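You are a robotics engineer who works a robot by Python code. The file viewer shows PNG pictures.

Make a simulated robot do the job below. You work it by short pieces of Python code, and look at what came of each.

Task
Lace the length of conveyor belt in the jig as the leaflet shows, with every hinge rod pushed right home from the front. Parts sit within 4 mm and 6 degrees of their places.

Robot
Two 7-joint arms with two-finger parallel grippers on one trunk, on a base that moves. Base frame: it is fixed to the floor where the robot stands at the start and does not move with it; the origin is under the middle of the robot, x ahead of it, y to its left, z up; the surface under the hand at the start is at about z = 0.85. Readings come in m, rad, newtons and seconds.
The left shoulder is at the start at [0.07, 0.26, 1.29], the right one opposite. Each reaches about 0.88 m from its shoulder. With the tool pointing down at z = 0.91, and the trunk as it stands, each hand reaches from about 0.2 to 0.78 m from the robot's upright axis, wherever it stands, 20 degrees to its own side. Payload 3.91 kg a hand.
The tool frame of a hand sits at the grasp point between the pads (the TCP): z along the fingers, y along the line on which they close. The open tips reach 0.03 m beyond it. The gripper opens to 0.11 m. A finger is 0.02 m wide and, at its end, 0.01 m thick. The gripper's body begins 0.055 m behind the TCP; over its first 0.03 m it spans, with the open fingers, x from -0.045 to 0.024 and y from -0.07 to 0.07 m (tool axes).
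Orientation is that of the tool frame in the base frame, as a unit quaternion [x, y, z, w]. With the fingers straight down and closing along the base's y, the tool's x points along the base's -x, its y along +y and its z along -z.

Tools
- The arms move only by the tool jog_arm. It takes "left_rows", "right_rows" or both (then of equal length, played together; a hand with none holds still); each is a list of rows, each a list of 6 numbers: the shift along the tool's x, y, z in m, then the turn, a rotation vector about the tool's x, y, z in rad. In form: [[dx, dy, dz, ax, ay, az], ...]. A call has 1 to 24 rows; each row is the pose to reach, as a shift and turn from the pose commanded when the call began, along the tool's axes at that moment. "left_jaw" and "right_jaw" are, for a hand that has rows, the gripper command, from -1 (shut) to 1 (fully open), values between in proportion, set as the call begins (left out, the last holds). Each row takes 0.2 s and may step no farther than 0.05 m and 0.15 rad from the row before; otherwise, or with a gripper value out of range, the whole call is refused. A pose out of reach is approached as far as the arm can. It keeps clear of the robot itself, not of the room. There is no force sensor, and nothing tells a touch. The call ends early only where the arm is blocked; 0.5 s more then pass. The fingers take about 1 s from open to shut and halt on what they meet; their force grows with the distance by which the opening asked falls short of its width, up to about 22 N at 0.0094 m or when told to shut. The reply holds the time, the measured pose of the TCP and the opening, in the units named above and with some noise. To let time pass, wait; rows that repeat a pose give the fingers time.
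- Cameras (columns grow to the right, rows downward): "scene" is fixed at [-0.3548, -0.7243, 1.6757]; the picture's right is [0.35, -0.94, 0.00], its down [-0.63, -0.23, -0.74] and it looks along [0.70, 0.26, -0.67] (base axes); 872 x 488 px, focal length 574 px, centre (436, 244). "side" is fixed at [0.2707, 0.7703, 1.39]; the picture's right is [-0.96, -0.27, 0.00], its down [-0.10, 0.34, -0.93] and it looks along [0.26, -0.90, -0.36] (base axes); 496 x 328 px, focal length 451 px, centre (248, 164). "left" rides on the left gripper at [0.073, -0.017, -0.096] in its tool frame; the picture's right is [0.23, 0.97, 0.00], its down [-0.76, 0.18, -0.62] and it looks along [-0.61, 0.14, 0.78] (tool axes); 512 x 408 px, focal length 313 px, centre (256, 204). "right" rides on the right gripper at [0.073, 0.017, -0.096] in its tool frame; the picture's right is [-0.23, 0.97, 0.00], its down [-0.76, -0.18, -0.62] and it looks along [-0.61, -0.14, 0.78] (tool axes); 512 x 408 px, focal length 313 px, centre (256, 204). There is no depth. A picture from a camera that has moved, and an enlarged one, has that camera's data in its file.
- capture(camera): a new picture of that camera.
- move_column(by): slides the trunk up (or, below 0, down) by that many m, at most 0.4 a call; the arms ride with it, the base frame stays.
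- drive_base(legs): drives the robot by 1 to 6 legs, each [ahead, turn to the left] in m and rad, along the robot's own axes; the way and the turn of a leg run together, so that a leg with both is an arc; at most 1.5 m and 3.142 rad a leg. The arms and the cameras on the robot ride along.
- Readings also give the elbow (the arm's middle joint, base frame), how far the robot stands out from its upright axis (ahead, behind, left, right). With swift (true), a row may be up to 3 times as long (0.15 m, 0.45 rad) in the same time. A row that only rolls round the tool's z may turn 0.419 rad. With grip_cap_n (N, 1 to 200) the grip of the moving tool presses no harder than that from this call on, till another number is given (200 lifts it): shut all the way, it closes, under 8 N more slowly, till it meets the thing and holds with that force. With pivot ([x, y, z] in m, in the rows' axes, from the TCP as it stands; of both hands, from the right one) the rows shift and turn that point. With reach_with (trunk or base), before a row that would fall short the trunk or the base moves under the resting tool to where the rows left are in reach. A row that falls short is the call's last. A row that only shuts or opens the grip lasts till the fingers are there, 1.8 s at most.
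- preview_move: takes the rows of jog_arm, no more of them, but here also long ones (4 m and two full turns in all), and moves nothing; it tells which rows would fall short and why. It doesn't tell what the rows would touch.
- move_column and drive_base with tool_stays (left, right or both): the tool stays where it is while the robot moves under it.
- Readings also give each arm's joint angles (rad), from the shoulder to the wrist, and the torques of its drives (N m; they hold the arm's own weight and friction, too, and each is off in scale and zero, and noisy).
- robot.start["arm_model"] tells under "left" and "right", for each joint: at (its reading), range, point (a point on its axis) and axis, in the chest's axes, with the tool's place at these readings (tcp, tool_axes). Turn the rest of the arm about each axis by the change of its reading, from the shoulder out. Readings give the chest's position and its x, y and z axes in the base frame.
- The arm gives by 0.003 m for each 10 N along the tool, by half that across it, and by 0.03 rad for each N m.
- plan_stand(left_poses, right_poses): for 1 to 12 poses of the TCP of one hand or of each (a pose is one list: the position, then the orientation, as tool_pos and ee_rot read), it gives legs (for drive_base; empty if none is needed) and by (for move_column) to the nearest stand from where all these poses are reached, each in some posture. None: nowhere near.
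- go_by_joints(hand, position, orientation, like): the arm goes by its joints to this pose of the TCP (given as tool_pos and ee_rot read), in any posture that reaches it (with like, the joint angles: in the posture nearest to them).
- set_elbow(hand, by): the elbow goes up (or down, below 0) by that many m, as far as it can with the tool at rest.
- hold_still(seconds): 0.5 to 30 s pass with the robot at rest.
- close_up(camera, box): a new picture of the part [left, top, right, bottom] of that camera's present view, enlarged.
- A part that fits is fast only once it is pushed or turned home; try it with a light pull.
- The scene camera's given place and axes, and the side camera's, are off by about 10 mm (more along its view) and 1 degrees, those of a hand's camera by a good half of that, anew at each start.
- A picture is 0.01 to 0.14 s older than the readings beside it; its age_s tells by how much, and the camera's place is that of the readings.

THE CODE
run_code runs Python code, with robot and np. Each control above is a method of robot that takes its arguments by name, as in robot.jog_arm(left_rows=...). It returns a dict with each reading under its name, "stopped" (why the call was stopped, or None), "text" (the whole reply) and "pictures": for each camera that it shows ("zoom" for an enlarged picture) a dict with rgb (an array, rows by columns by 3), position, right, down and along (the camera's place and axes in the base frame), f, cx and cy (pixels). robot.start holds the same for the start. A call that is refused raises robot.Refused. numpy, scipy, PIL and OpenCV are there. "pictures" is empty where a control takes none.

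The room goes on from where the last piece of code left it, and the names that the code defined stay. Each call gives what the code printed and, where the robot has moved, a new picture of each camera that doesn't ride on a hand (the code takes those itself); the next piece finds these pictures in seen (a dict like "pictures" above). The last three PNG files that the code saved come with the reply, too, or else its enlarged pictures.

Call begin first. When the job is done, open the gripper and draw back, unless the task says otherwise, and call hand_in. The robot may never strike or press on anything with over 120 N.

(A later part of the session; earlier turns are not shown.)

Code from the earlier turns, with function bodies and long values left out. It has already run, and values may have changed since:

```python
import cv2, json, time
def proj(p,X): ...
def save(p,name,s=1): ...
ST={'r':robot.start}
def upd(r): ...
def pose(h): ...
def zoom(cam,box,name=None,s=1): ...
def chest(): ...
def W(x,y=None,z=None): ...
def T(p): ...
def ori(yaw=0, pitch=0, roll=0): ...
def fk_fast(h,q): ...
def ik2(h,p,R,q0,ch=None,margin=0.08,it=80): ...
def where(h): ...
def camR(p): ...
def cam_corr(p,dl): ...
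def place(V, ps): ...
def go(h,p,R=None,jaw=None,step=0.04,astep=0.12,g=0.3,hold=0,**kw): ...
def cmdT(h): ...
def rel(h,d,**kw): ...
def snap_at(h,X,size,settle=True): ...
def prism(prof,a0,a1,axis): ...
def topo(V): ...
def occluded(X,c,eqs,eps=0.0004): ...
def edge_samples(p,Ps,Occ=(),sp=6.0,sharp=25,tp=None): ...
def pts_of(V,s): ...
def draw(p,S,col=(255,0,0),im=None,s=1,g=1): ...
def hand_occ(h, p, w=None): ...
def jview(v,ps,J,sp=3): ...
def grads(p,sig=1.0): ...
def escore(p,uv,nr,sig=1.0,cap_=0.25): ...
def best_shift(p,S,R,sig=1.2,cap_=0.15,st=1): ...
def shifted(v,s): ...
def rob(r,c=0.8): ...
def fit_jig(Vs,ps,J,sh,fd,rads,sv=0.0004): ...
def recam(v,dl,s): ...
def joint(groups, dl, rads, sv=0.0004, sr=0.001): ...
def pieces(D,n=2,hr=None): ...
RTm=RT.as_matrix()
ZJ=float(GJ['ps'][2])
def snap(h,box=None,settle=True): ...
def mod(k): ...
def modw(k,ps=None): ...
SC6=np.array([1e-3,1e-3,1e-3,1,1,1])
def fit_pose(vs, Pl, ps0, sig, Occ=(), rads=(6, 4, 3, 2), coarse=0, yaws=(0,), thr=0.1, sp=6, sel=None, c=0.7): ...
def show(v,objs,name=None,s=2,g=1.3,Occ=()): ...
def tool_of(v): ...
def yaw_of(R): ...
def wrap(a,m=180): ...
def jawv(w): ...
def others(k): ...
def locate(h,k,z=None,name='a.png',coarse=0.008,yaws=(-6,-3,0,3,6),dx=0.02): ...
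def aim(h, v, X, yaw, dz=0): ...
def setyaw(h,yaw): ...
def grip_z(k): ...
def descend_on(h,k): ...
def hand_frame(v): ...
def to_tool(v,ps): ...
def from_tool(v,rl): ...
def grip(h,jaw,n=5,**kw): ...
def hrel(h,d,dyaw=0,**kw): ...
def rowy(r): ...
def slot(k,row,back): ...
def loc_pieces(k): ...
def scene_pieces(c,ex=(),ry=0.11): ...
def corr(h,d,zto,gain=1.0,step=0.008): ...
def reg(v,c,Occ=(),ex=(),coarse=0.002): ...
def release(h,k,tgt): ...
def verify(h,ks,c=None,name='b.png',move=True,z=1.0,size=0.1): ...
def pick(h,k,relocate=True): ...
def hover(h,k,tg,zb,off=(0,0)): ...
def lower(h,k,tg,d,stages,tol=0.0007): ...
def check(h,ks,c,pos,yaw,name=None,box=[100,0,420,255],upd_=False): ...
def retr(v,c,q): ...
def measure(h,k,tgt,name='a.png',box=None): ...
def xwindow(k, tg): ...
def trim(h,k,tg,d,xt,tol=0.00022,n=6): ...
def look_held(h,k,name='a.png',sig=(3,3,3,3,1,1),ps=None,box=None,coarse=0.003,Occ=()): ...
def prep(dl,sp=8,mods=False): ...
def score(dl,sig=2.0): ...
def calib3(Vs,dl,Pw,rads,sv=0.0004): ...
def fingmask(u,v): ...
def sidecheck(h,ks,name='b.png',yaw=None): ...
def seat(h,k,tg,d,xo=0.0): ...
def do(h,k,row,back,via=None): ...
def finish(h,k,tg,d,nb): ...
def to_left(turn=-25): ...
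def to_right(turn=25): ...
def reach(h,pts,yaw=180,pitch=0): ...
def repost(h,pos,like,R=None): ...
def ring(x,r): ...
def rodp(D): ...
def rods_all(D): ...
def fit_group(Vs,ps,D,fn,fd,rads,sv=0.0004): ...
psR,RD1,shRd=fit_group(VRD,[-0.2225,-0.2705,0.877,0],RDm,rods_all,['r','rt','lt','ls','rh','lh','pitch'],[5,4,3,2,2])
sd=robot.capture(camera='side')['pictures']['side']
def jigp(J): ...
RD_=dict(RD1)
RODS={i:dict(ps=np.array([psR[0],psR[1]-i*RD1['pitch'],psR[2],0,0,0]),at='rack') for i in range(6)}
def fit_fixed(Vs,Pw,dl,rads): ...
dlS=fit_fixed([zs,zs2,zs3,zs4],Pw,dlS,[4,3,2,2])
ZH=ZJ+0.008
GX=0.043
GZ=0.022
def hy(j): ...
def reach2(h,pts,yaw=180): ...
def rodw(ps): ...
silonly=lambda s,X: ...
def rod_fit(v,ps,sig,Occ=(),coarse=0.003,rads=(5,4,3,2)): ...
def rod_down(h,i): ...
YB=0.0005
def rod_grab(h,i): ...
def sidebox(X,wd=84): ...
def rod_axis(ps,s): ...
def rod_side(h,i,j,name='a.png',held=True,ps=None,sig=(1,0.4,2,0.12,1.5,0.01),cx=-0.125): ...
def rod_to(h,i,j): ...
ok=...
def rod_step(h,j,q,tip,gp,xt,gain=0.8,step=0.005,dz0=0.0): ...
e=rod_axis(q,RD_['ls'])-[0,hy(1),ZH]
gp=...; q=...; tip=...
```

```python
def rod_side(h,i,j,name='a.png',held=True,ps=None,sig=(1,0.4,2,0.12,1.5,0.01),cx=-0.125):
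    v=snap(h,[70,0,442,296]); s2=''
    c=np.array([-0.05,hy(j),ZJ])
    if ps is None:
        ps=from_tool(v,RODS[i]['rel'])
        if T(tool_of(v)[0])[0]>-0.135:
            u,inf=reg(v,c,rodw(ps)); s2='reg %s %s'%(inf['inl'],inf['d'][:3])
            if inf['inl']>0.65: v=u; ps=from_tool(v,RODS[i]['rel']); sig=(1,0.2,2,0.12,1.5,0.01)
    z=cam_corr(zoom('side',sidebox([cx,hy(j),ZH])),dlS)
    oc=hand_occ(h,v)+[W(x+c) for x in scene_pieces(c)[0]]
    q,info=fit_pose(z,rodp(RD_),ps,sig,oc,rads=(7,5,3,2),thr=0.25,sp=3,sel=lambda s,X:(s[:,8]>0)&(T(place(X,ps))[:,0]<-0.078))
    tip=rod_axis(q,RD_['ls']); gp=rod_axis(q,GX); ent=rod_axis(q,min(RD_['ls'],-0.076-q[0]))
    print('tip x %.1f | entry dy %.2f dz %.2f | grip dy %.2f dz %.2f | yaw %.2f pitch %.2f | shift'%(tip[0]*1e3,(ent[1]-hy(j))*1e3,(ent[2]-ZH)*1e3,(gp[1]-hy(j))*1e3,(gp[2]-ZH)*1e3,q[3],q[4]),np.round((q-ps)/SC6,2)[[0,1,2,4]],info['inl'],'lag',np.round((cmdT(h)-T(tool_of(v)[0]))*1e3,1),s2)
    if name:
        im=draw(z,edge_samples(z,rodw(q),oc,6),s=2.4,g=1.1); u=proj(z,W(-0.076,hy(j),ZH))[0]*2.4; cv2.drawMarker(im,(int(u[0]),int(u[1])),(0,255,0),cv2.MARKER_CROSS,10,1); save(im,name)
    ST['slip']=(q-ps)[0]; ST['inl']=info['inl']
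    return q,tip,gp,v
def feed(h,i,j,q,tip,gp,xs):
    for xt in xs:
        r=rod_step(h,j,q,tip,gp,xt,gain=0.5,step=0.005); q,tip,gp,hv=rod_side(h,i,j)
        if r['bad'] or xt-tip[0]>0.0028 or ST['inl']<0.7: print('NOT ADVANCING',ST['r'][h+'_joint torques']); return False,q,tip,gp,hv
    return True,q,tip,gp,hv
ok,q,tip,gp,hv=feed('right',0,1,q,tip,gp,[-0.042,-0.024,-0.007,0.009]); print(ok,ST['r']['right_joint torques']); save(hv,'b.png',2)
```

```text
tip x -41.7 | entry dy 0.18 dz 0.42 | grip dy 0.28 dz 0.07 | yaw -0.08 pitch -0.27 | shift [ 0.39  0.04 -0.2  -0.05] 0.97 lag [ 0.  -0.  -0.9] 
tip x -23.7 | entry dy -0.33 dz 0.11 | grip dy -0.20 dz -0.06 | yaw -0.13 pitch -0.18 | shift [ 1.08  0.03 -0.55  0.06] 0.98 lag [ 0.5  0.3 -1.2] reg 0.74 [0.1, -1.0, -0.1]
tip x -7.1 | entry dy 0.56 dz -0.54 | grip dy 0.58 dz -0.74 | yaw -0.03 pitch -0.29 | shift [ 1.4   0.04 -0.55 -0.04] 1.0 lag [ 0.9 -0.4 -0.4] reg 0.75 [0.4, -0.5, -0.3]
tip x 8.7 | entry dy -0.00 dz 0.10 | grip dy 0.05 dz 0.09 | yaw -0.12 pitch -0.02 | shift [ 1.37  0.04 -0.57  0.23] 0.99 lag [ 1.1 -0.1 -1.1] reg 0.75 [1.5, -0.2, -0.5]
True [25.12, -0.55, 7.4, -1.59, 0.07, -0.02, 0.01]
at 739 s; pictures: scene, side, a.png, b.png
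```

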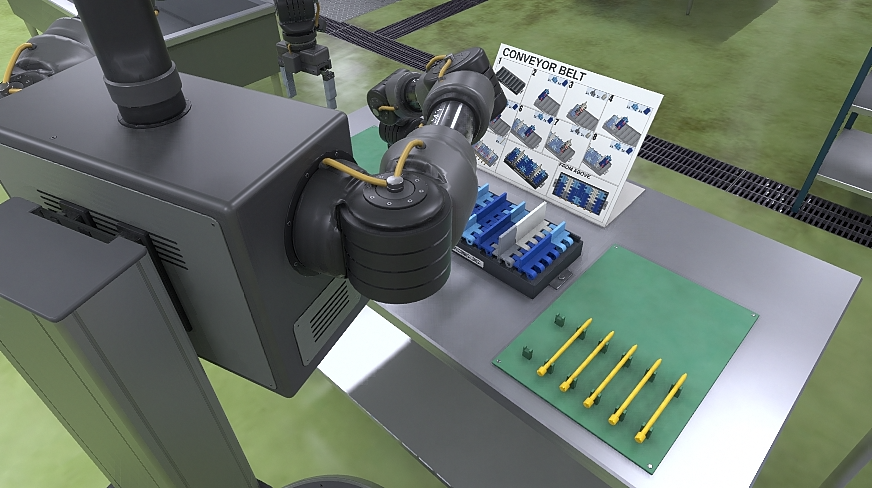

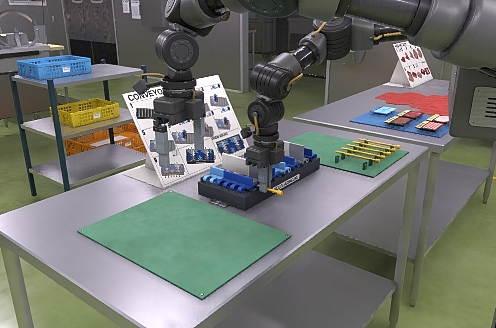

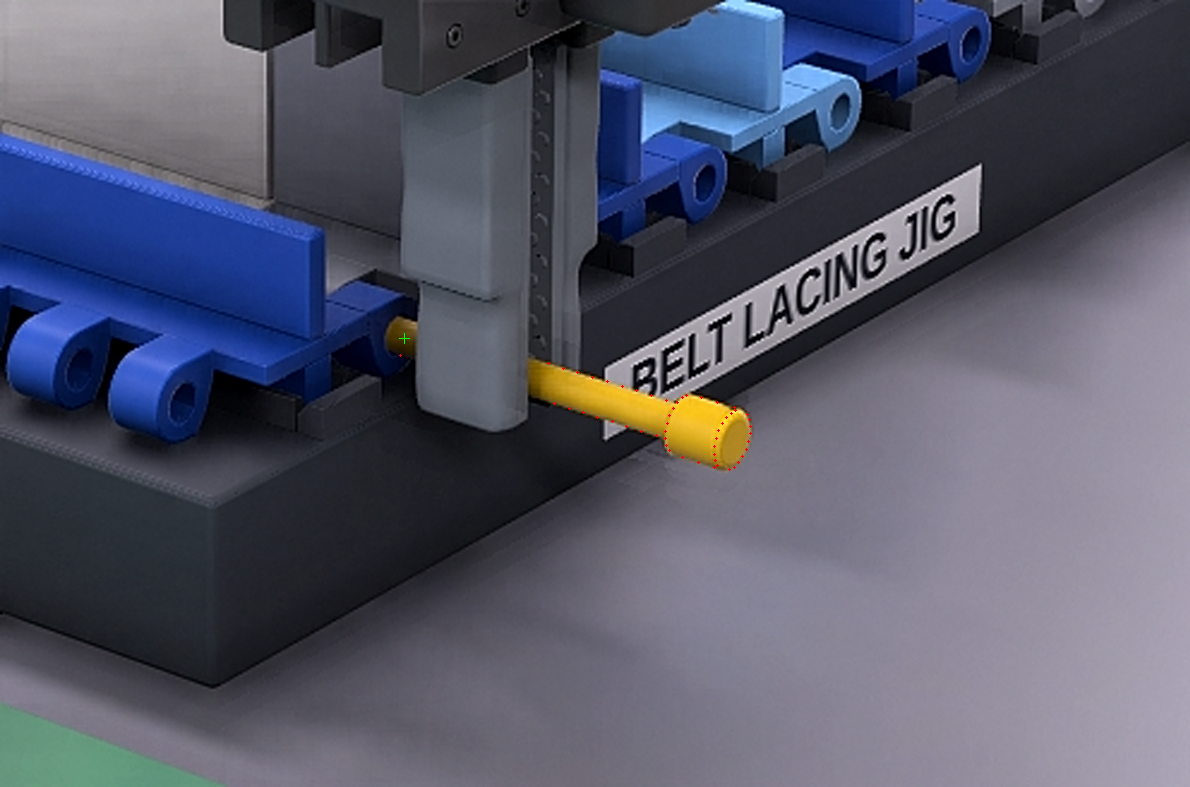

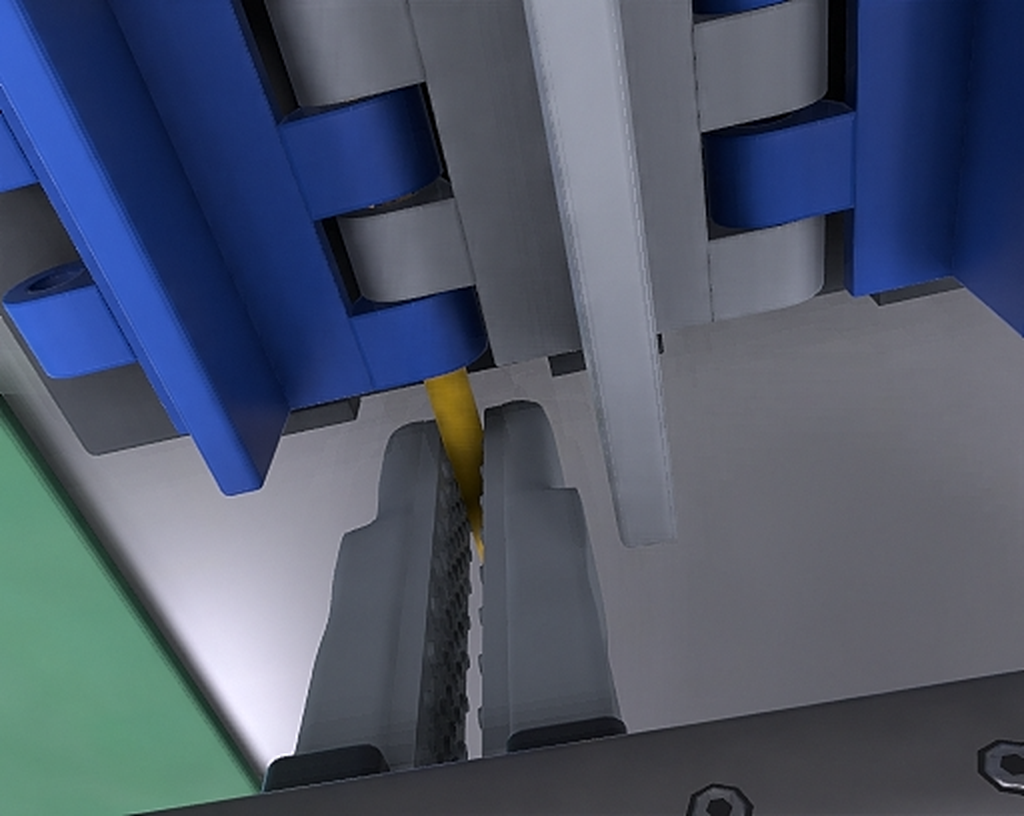

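```python
def head_side(h,j,x0,name='a.png',wd=84,coarse=True):
    v=snap(h,[70,0,442,296]); c=np.array([-0.05,hy(j),ZJ]); ps=np.array([x0,hy(j),ZH-0.0003,0,0,0]); s2=''
    if T(tool_of(v)[0])[0]>-0.135:
        u,inf=reg(v,c,rodw(ps)); s2='reg %s'%inf['inl']
        if inf['inl']>0.65: v=u
    z=cam_corr(zoom('side',sidebox([-0.115,hy(j),ZH],wd)),dlS); oc=hand_occ(h,v)+[W(x+c) for x in scene_pieces(c)[0]]
    best=None
    for dx in (0,-0.002,0.002,-0.004):
        q,info=fit_pose(z,rodp(RD_),ps+[dx,0,0,0,0,0],(3,0.3,1,0.1,0.4,0.01),oc,rads=(6,4,3,2),thr=0.25,sp=2,sel=lambda s,X:(s[:,8]>0)&(T(place(X,ps))[:,0]<-0.074))
        if best is None or info['inl']>best[1]['inl']+0.03: best=(q,info)
    q,info=best; t=T(tool_of(v)[0])
    print('head x %.1f dy %.1f dz %.1f'%(q[0]*1e3,(q[1]-hy(j))*1e3,(q[2]-ZH)*1e3),list(info.values()),'| tool %.1f %.1f %.1f'%(t[0]*1e3,(t[1]-hy(j))*1e3,(t[2]-ZH)*1e3),'lag',np.round((cmdT(h)-t)*1e3,1),s2,'tq',ST['r'][h+'_joint torques'])
    if name: save(draw(z,edge_samples(z,rodw(q),oc,6),s=2.4,g=1.1),name)
    return q,t,v
def behind(h,i,j,q):
    grip(h,jawv(0.026),4); RODS[i]['at']='jig'
    xe=q[0]-RD_['lh']; c=cmdT(h); rel(h,[xe-0.017-c[0],0,0],step=0.012); print('shut',grip(h,-1,4))
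behind('right',0,1,q); q,t,v=head_side('right',1,q[0],'b.png')
def push_to(h,j,xh,t,step=0.005):
    # bring the head's underside to xh
    xt=xh-RD_['lh']-0.010; return rel(h,[xt-t[0],np.clip(-0.5*(t[1]+YB-hy(j)),-0.0008,0.0008),np.clip(-0.5*(t[2]-ZH-GZ),-0.0008,0.0008)],step=step)
for xh in (-0.125,-0.104,-0.084):
    r=push_to('right',1,xh,t); q,t,v=head_side('right',1,xh)
    if r['bad'] or xh-q[0]>0.003: print('NOT ADVANCING'); break
```

```text
shut 0.0
head x -141.9 dy 0.1 dz -1.5 [141, 0.99, 0.31] | tool -170.7 -2.6 23.3 lag [ 0.   1.9 -1.5]  tq [23.45, 0.26, 9.34, -0.57, 0.05, -0.03, 0.03]
head x -123.9 dy 0.0 dz -0.8 [91, 0.99, 0.12] | tool -146.3 0.7 21.9 lag [ 0.1 -0.5 -0.7]  tq [24.07, 0.98, 8.84, -1.28, 0.03, 0.01, 0.02]
head x -103.3 dy 0.0 dz -0.4 [56, 0.98, 0.09] | tool -125.1 -0.6 23.3 lag [-0.   0.2 -2.1] reg 0.72 tq [24.59, 0.02, 8.79, -1.6, 0.04, 0.01, 0.02]
head x -82.9 dy 0.0 dz -0.5 [20, 0.95, 0.12] | tool -106.1 -0.4 22.3 lag [ 0.8  0.  -1.8] reg 0.73 tq [24.78, -0.04, 8.33, -1.46, -0.02, 0.01, 0.03]
at 749 s; pictures: scene, side, b.png, a.png
```

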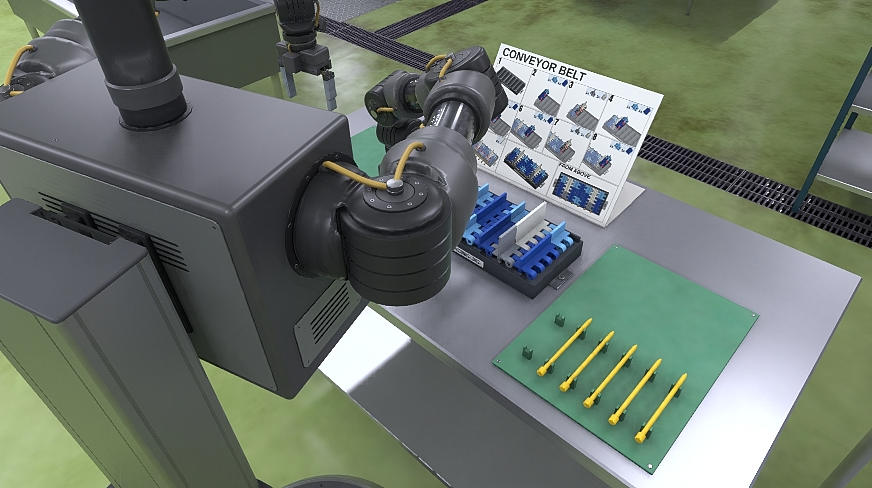

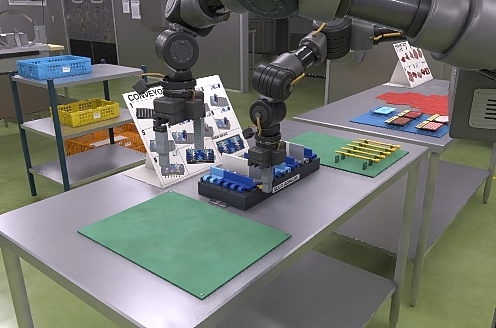

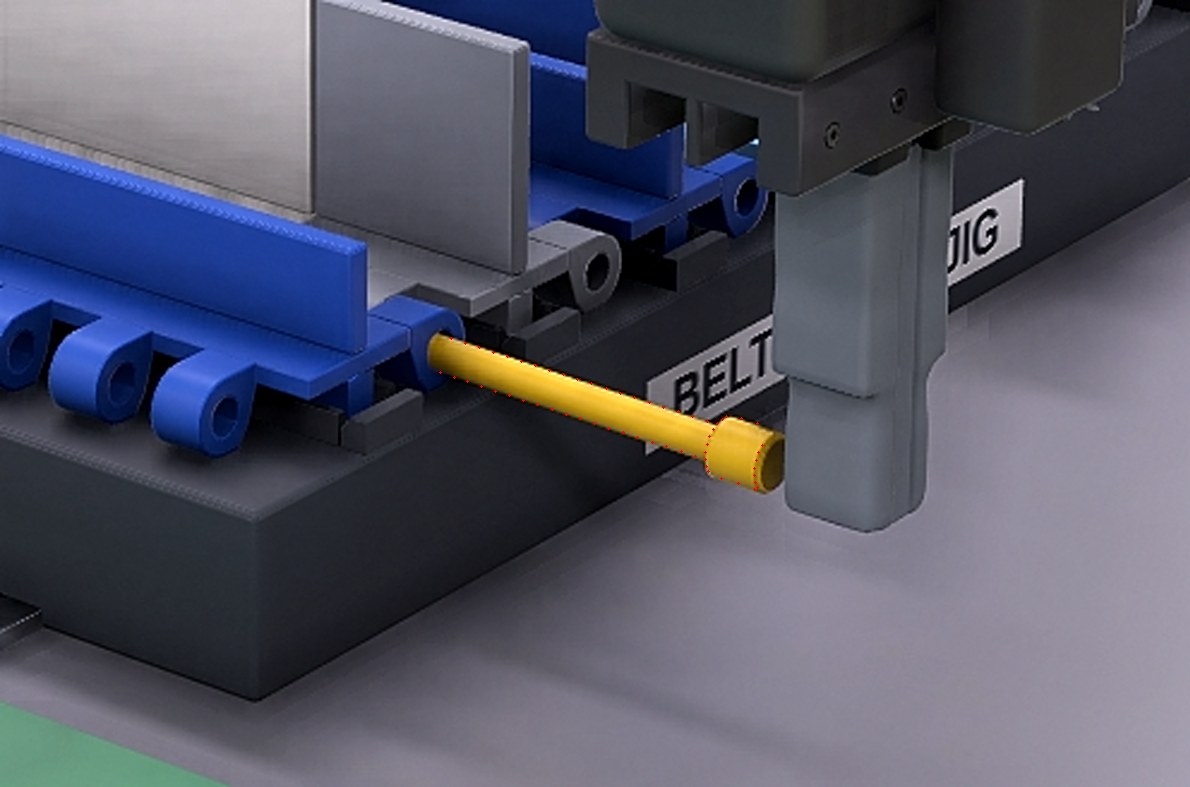

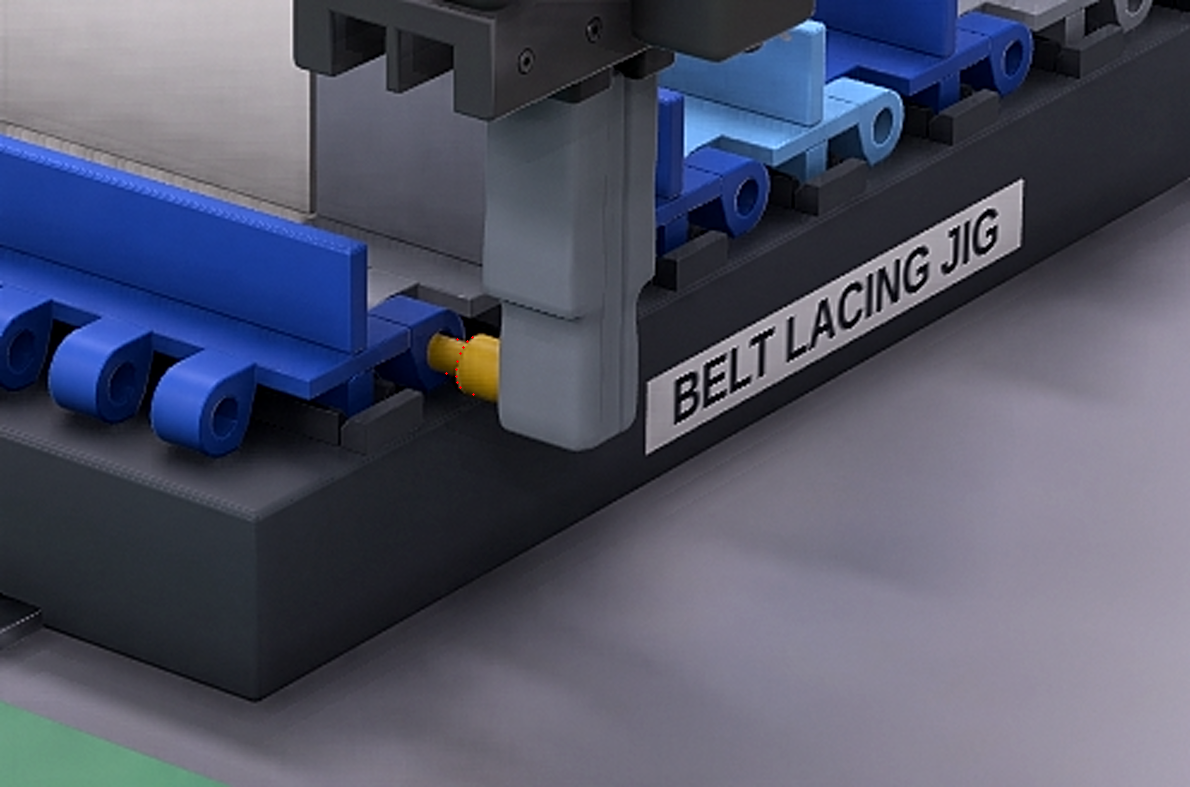

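```python
def torq(h,n=3):
    o=[]
    for k in range(n): o.append(upd(robot.hold_still(seconds=0.5))[h+'_joint torques'])
    return np.mean(o,0)
def force(h,dt):
    c,C=chest(); pp,RR,pts,axs=fk_fast(h,np.array(ST['r'][h+'_joint angles'])); pp=pp+RR[:,2]*GZ
    J=np.cross(axs,pp-pts)@C.T@RTm; w=np.array([1,1,1.5,2,6,6,0])
    return np.linalg.lstsq(J*w[:,None],dt*w,rcond=None)[0]
t0q=torq('right')
for k in range(6):
    r=rel('right',[0.002,0,0],step=0.001); q,t,v=head_side('right',1,min(q[0]+0.0015,-0.074)); F=force('right',torq('right',2)-t0q); print('   force',np.round(F,1))
    if r['bad'] or F[0]>12: break
z=snap('right',[150,60,310,188]); save(z,'b.png',2)
```

```text
head x -80.9 dy 0.0 dz -0.3 [15, 0.93, 0.07] | tool -102.5 -0.8 21.8 lag [-0.8  0.4 -1.2] reg 0.73 tq [25.35, 0.43, 8.22, -2.14, 0.06, 0.03, -0.01]
   force [-0.1 -0.   0.4]
head x -79.1 dy 0.0 dz -0.4 [11, 1.0, 0.14] | tool -100.7 -0.5 22.4 lag [-0.5  0.1 -1.8] reg 0.72 tq [25.19, 0.03, 8.27, -1.87, 0.06, 0.01, 0.0]
   force [-0.1 -0.1  0.5]
head x -77.0 dy 0.0 dz -0.4 [11, 0.91, 0.14] | tool -100.0 -0.5 22.1 lag [ 0.8  0.1 -1.6] reg 0.74 tq [25.21, -0.38, 7.81, -2.02, -0.01, -0.01, 0.02]
   force [-0.1 -0.1  0.7]
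head x -75.4 dy 0.0 dz -0.3 [11, 1.0, 0.14] | tool -98.3 -0.4 22.0 lag [ 1.1  0.  -1.4] reg 0.75 tq [25.25, -0.13, 7.77, -2.12, -0.01, 0.04, 0.03]
   force [-0.1 -0.   0.6]
head x -74.0 dy 0.0 dz -0.4 [2, 1.0, 0.12] | tool -97.0 -0.3 22.0 lag [ 1.7 -0.1 -1.5] reg 0.77 tq [26.34, 0.9, 7.04, -2.65, 0.08, -0.57, -0.02]
   force [2.7 0.2 0.5]
head x -74.0 dy -0.0 dz -0.1 [2, 1.0, 0.27] | tool -96.6 -0.4 22.4 lag [ 3.4  0.  -1.9] reg 0.74 tq [27.95, 2.51, 6.3, -4.15, 0.25, -1.59, -0.1]
   force [7.5 0.7 0.2]
at 765 s; pictures: scene, side, a.png, b.png
```

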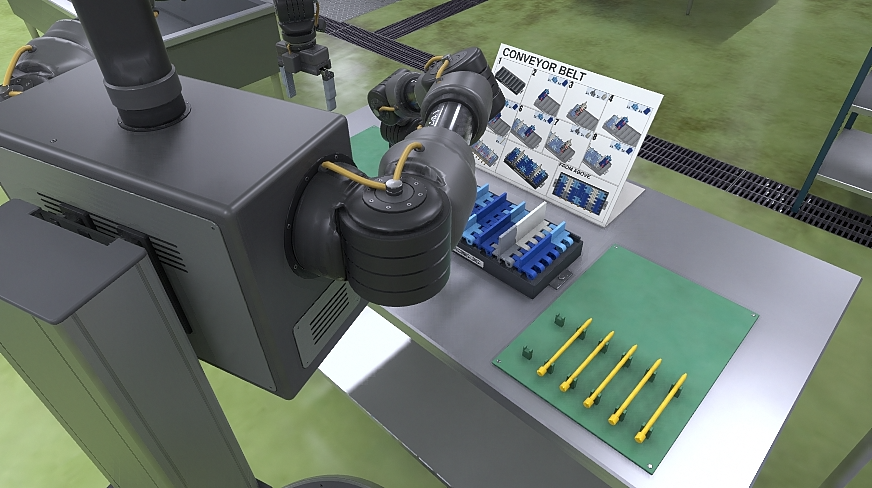

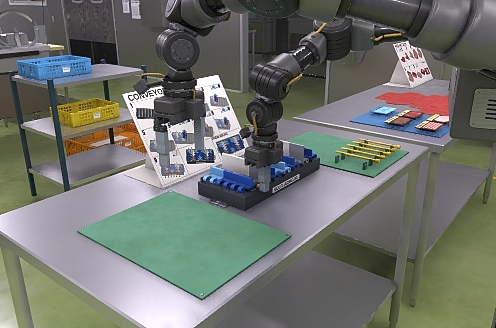

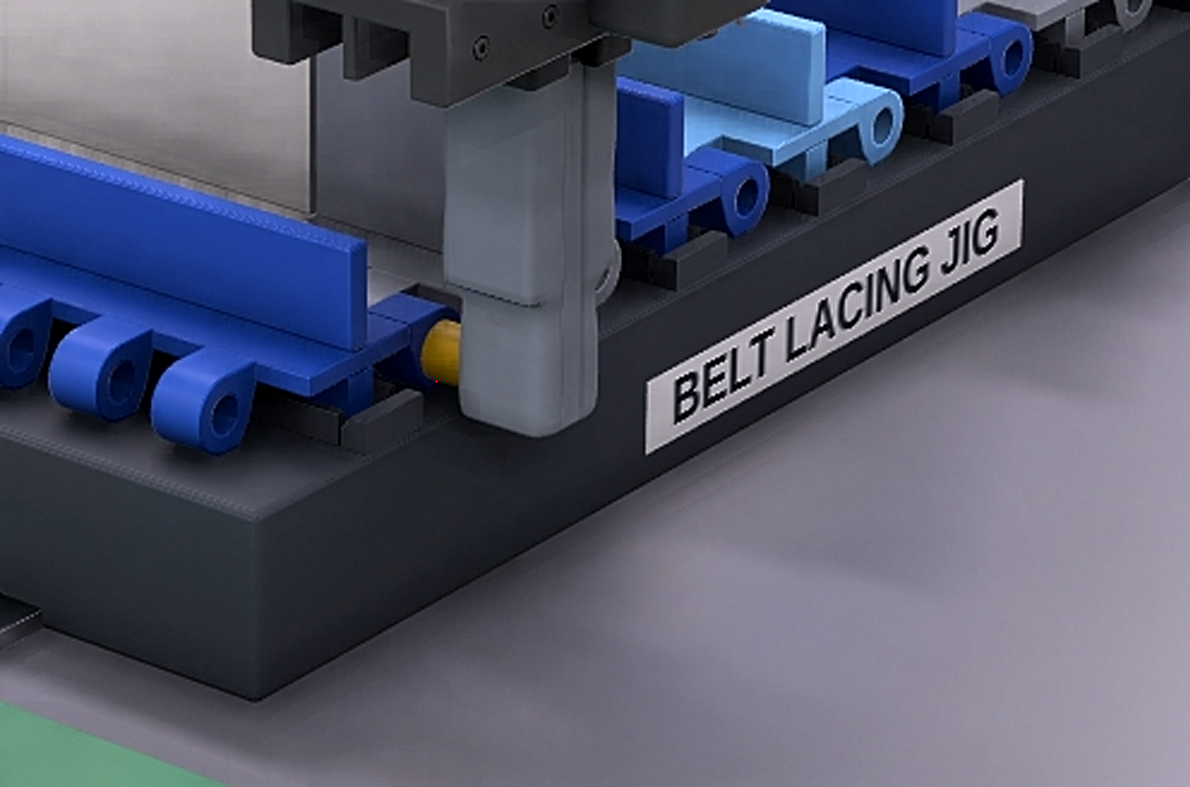

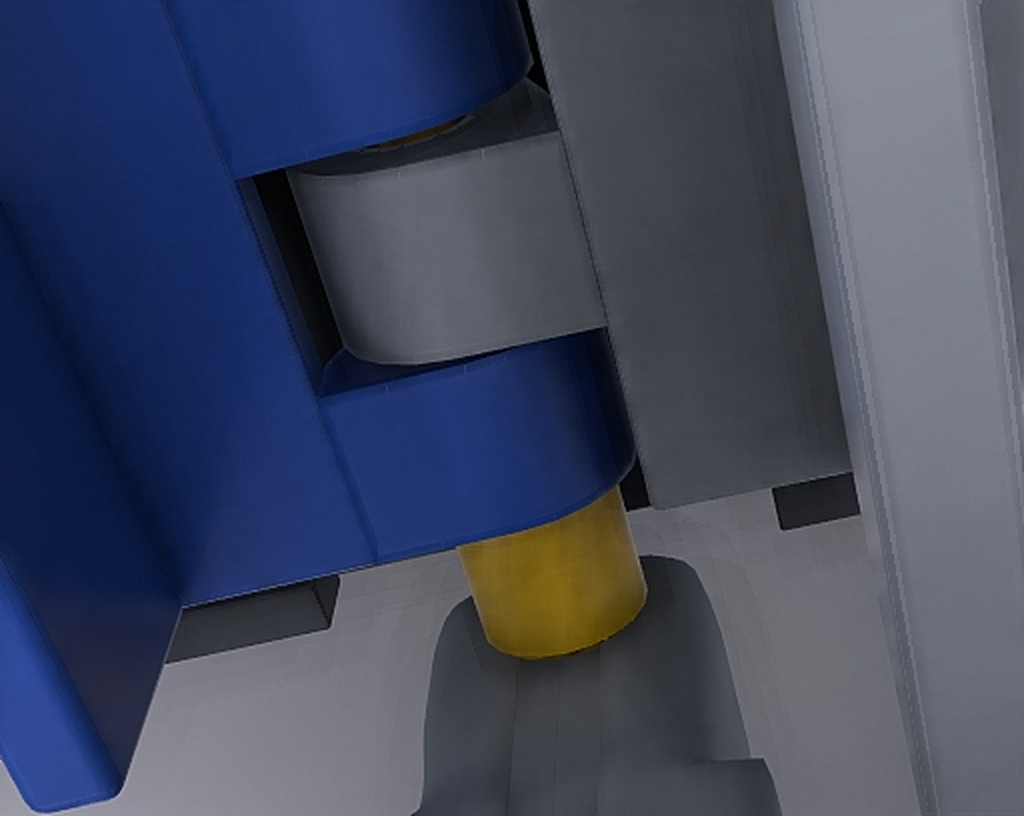

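```python
rel('right',[-0.015,0,0],step=0.005)
z=cam_corr(zoom('side',sidebox([-0.08,hy(1),ZH],42)),dlS); save(z,'a.png',2.2)
rel('right',[0,0,0.04],step=0.02)
go('right',[-0.125,hy(1)+0.012,0.985],ori(180),jaw=1)
go('right',[-0.085,hy(1)-0.02,1.0],ori(90))
v=snap_at('right',[-0.078,hy(1),ZH],0.025); save(v,'b.png',2)
```

```text
at 773 s; pictures: scene, side, a.png, b.png
```

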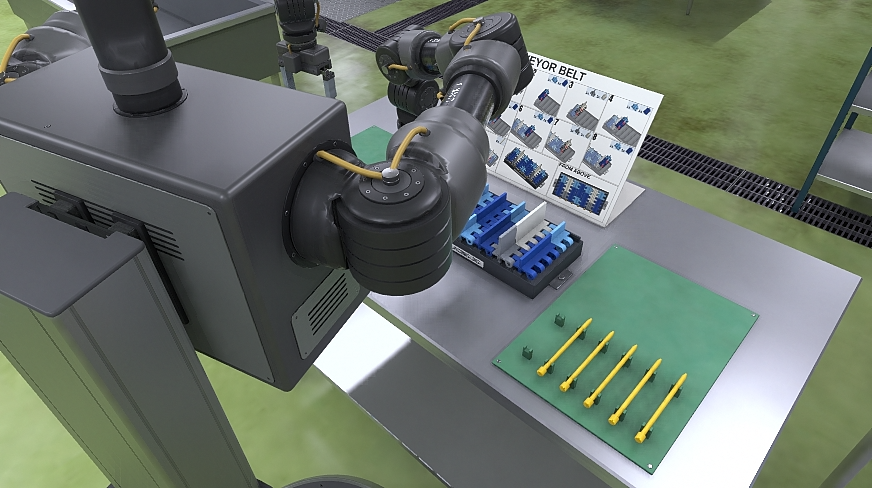

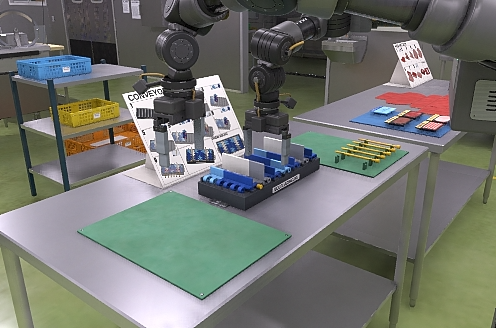

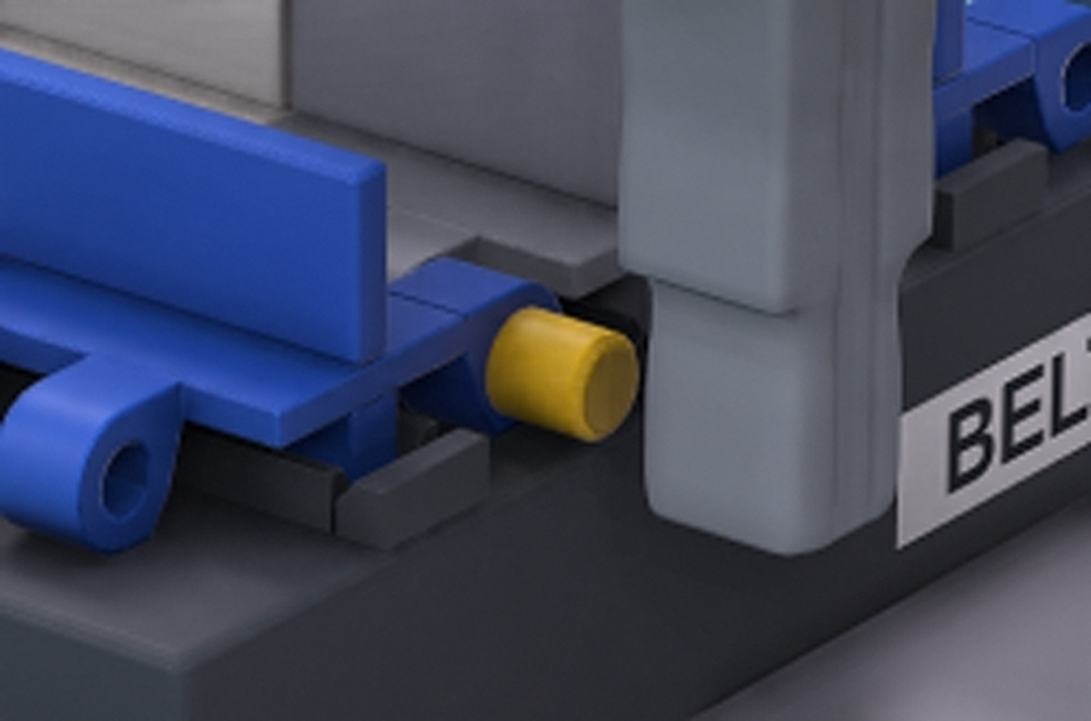

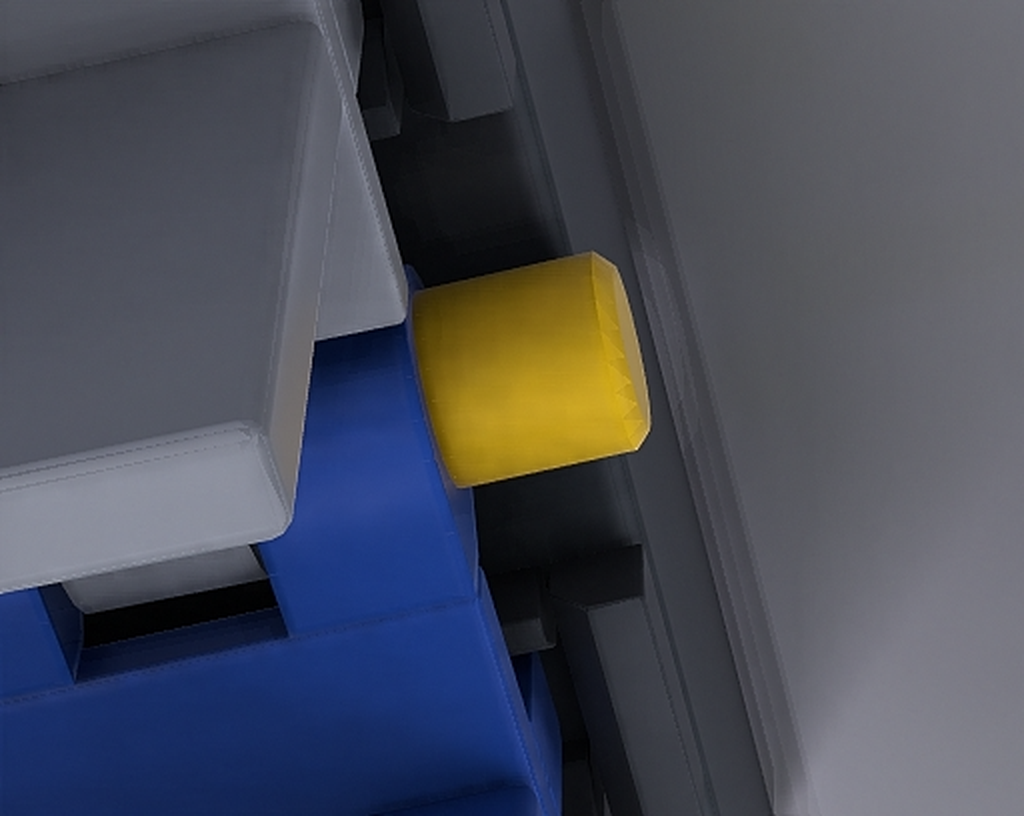

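```python
RODS[0]['ps']=np.array([-0.0745,hy(1),ZH,0,0,0])
def home(h,j,q,t):
    for xh in (-0.122,-0.102,-0.083):
        r=push_to(h,j,xh,t); q,t,v=head_side(h,j,xh)
        if r['bad'] or xh-q[0]>0.003: print('NOT ADVANCING'); return False
    t0q=torq(h,2)
    for k in range(9):
        r=rel(h,[0.003 if k<2 else 0.0015,0,0],step=0.001); F=force(h,torq(h,2)-t0q); print('   force',np.round(F,1),'tool x',round(T(pose(h)[0])[0]*1e3,1))
        if r['bad'] or F[0]>9: break
    rel(h,[-0.022,0,0],step=0.006)
    q,t,v=head_side(h,j,-0.0748,wd=60)
    rel(h,[0,0,0.05],step=0.025)
    return q[0]>-0.0765
def lace(h,i,j):
    c=cmdT(h); go(h,[min(c[0],-0.118),c[1],max(c[2],0.985)]); go(h,[-0.118,c[1],0.99],ori(180))
    if not rod_down(h,i): print('LOOK AT ROD'); return False
    if not rod_grab(h,i): print('GRAB?'); return False
    if not rod_to(h,i,j): print('REACH?'); return False
    q,tip,gp,hv=rod_side(h,i,j)
    for k in range(4):
        if ST['inl']<0.7: print('FIT?'); return False
        rod_step(h,j,q,tip,gp,-0.0795+0.0004*k); q,tip,gp,hv=rod_side(h,i,j,name='b.png')
        e=tip-[0,hy(j),ZH]
        if np.hypot(e[1],e[2])<0.001: break
    else: return False
    ok,q,tip,gp,hv=feed(h,i,j,q,tip,gp,[-0.062,-0.043,-0.024,-0.007,0.009])
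    if not ok: return False
    behind(h,i,j,q); q,t,v=head_side(h,j,q[0],'b.png')
    ok=home(h,j,q,t); RODS[i]['ps']=np.array([-0.0745,hy(j),ZH,0,0,0]); return ok
print(lace('right',1,2))
```

```text
rod 1 [-0.2223 -0.3147  0.8773 -0.0771 -0.0012  0.    ] {'n': 169, 'inl': 0.99, 'med': 0.12}
rod in tool [-43.2    0.2  -21.84  -0.07  -0.07   0.01] {'n': 252, 'inl': 0.99, 'med': 0.08}
width 0.0059
held rod [-43.2    0.59 -21.89   0.     0.28  -0.  ] {'n': 129, 'inl': 1.0, 'med': 0.07}
tip x -89.7 | entry dy -0.24 dz 1.35 | grip dy -0.23 dz 0.85 | yaw -0.00 pitch -0.26 | shift [ 0.41  0.05 -0.67 -0.18] 0.99 lag [ 0.2  0.3 -0.9] 
tip x -79.4 | entry dy 0.17 dz -0.07 | grip dy 0.10 dz -0.64 | yaw 0.04 pitch -0.30 | shift [ 0.47  0.05 -0.01 -0.17] 0.99 lag [0.1 0.2 0.1] 
tip x -62.9 | entry dy 0.00 dz -0.26 | grip dy -0.09 dz -0.79 | yaw 0.06 pitch -0.32 | shift [ 0.49  0.05 -0.26 -0.24] 0.98 lag [1.  0.3 0.1] 
tip x -41.6 | entry dy -0.42 dz -0.24 | grip dy -0.45 dz -0.58 | yaw 0.03 pitch -0.26 | shift [ 0.2   0.03 -0.37 -0.15] 0.98 lag [-0.7  0.7  0.1] 
tip x -24.5 | entry dy 0.24 dz 0.16 | grip dy 0.24 dz -0.10 | yaw 0.00 pitch -0.27 | shift [ 0.86  0.07  0.41 -0.16] 0.96 lag [0.5 0.3 0.7] reg 0.61 [-0.6, 0.3, -1.4]
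tip x -6.4 | entry dy -0.19 dz 1.18 | grip dy -0.32 dz 1.05 | yaw 0.19 pitch -0.20 | shift [ 0.97  0.02  0.16 -0.22] 1.0 lag [-0.1  0.6 -0.6] reg 0.68 [0.9, 0.1, 0.4]
tip x 9.1 | entry dy -0.58 dz 0.05 | grip dy -0.59 dz 0.03 | yaw 0.02 pitch -0.06 | shift [ 0.77  0.09 -0.36 -0.03] 0.97 lag [-0.3  1.1 -0.8] reg 0.65 [0.4, -0.6, -0.3]
shut 0.0
head x -142.1 dy 0.1 dz -1.5 [132, 0.97, 0.35] | tool -169.5 0.6 21.9 lag [-0.8 -0.6 -0.5]  tq [23.38, -0.31, 9.54, -0.24, 0.03, -0.01, -0.01]
head x -122.6 dy -0.0 dz -0.2 [89, 0.98, 0.07] | tool -144.3 -0.9 21.3 lag [0.3 0.3 0.1]  tq [23.94, -0.94, 9.56, -0.81, -0.05, 0.0, 0.0]
head x -100.5 dy 0.0 dz -0.5 [51, 0.98, 0.17] | tool -122.3 -0.5 21.3 lag [-0.5  0.1  0.4] reg 0.65 tq [25.07, -0.21, 9.17, -0.9, 0.1, 0.03, 0.0]
head x -82.7 dy 0.0 dz -0.3 [20, 0.9, 0.34] | tool -104.9 0.1 21.4 lag [ 0.2 -0.5  0.7] reg 0.62 tq [25.16, -0.17, 9.27, -0.99, 0.05, -0.02, 0.04]
   force [ 0.   0.1 -0.2] tool x -102.9
   force [0.1 0.  0.1] tool x -99.1
   force [ 0.1  0.1 -0.5] tool x -97.0
   force [ 1.1 -0.1 -0.4] tool x -96.7
   force [ 3.7  0.2 -0.9] tool x -96.5
   force [ 7.2  0.5 -0.5] tool x -96.3
note: off by [-0.0048 -0.0005 -0.0008]
   force [10.3  0.7 -0.8] tool x -96.1
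head x -74.7 dy 0.0 dz -0.2 [58, 1.0, 0.26] | tool -113.5 -1.4 22.2 lag [ 0.3  1.  -0.1] reg 0.56 tq [25.02, -0.31, 9.14, -0.82, 0.05, -0.01, 0.03]
True
at 830 s; pictures: scene, side, p.png, b.png, a.png
```

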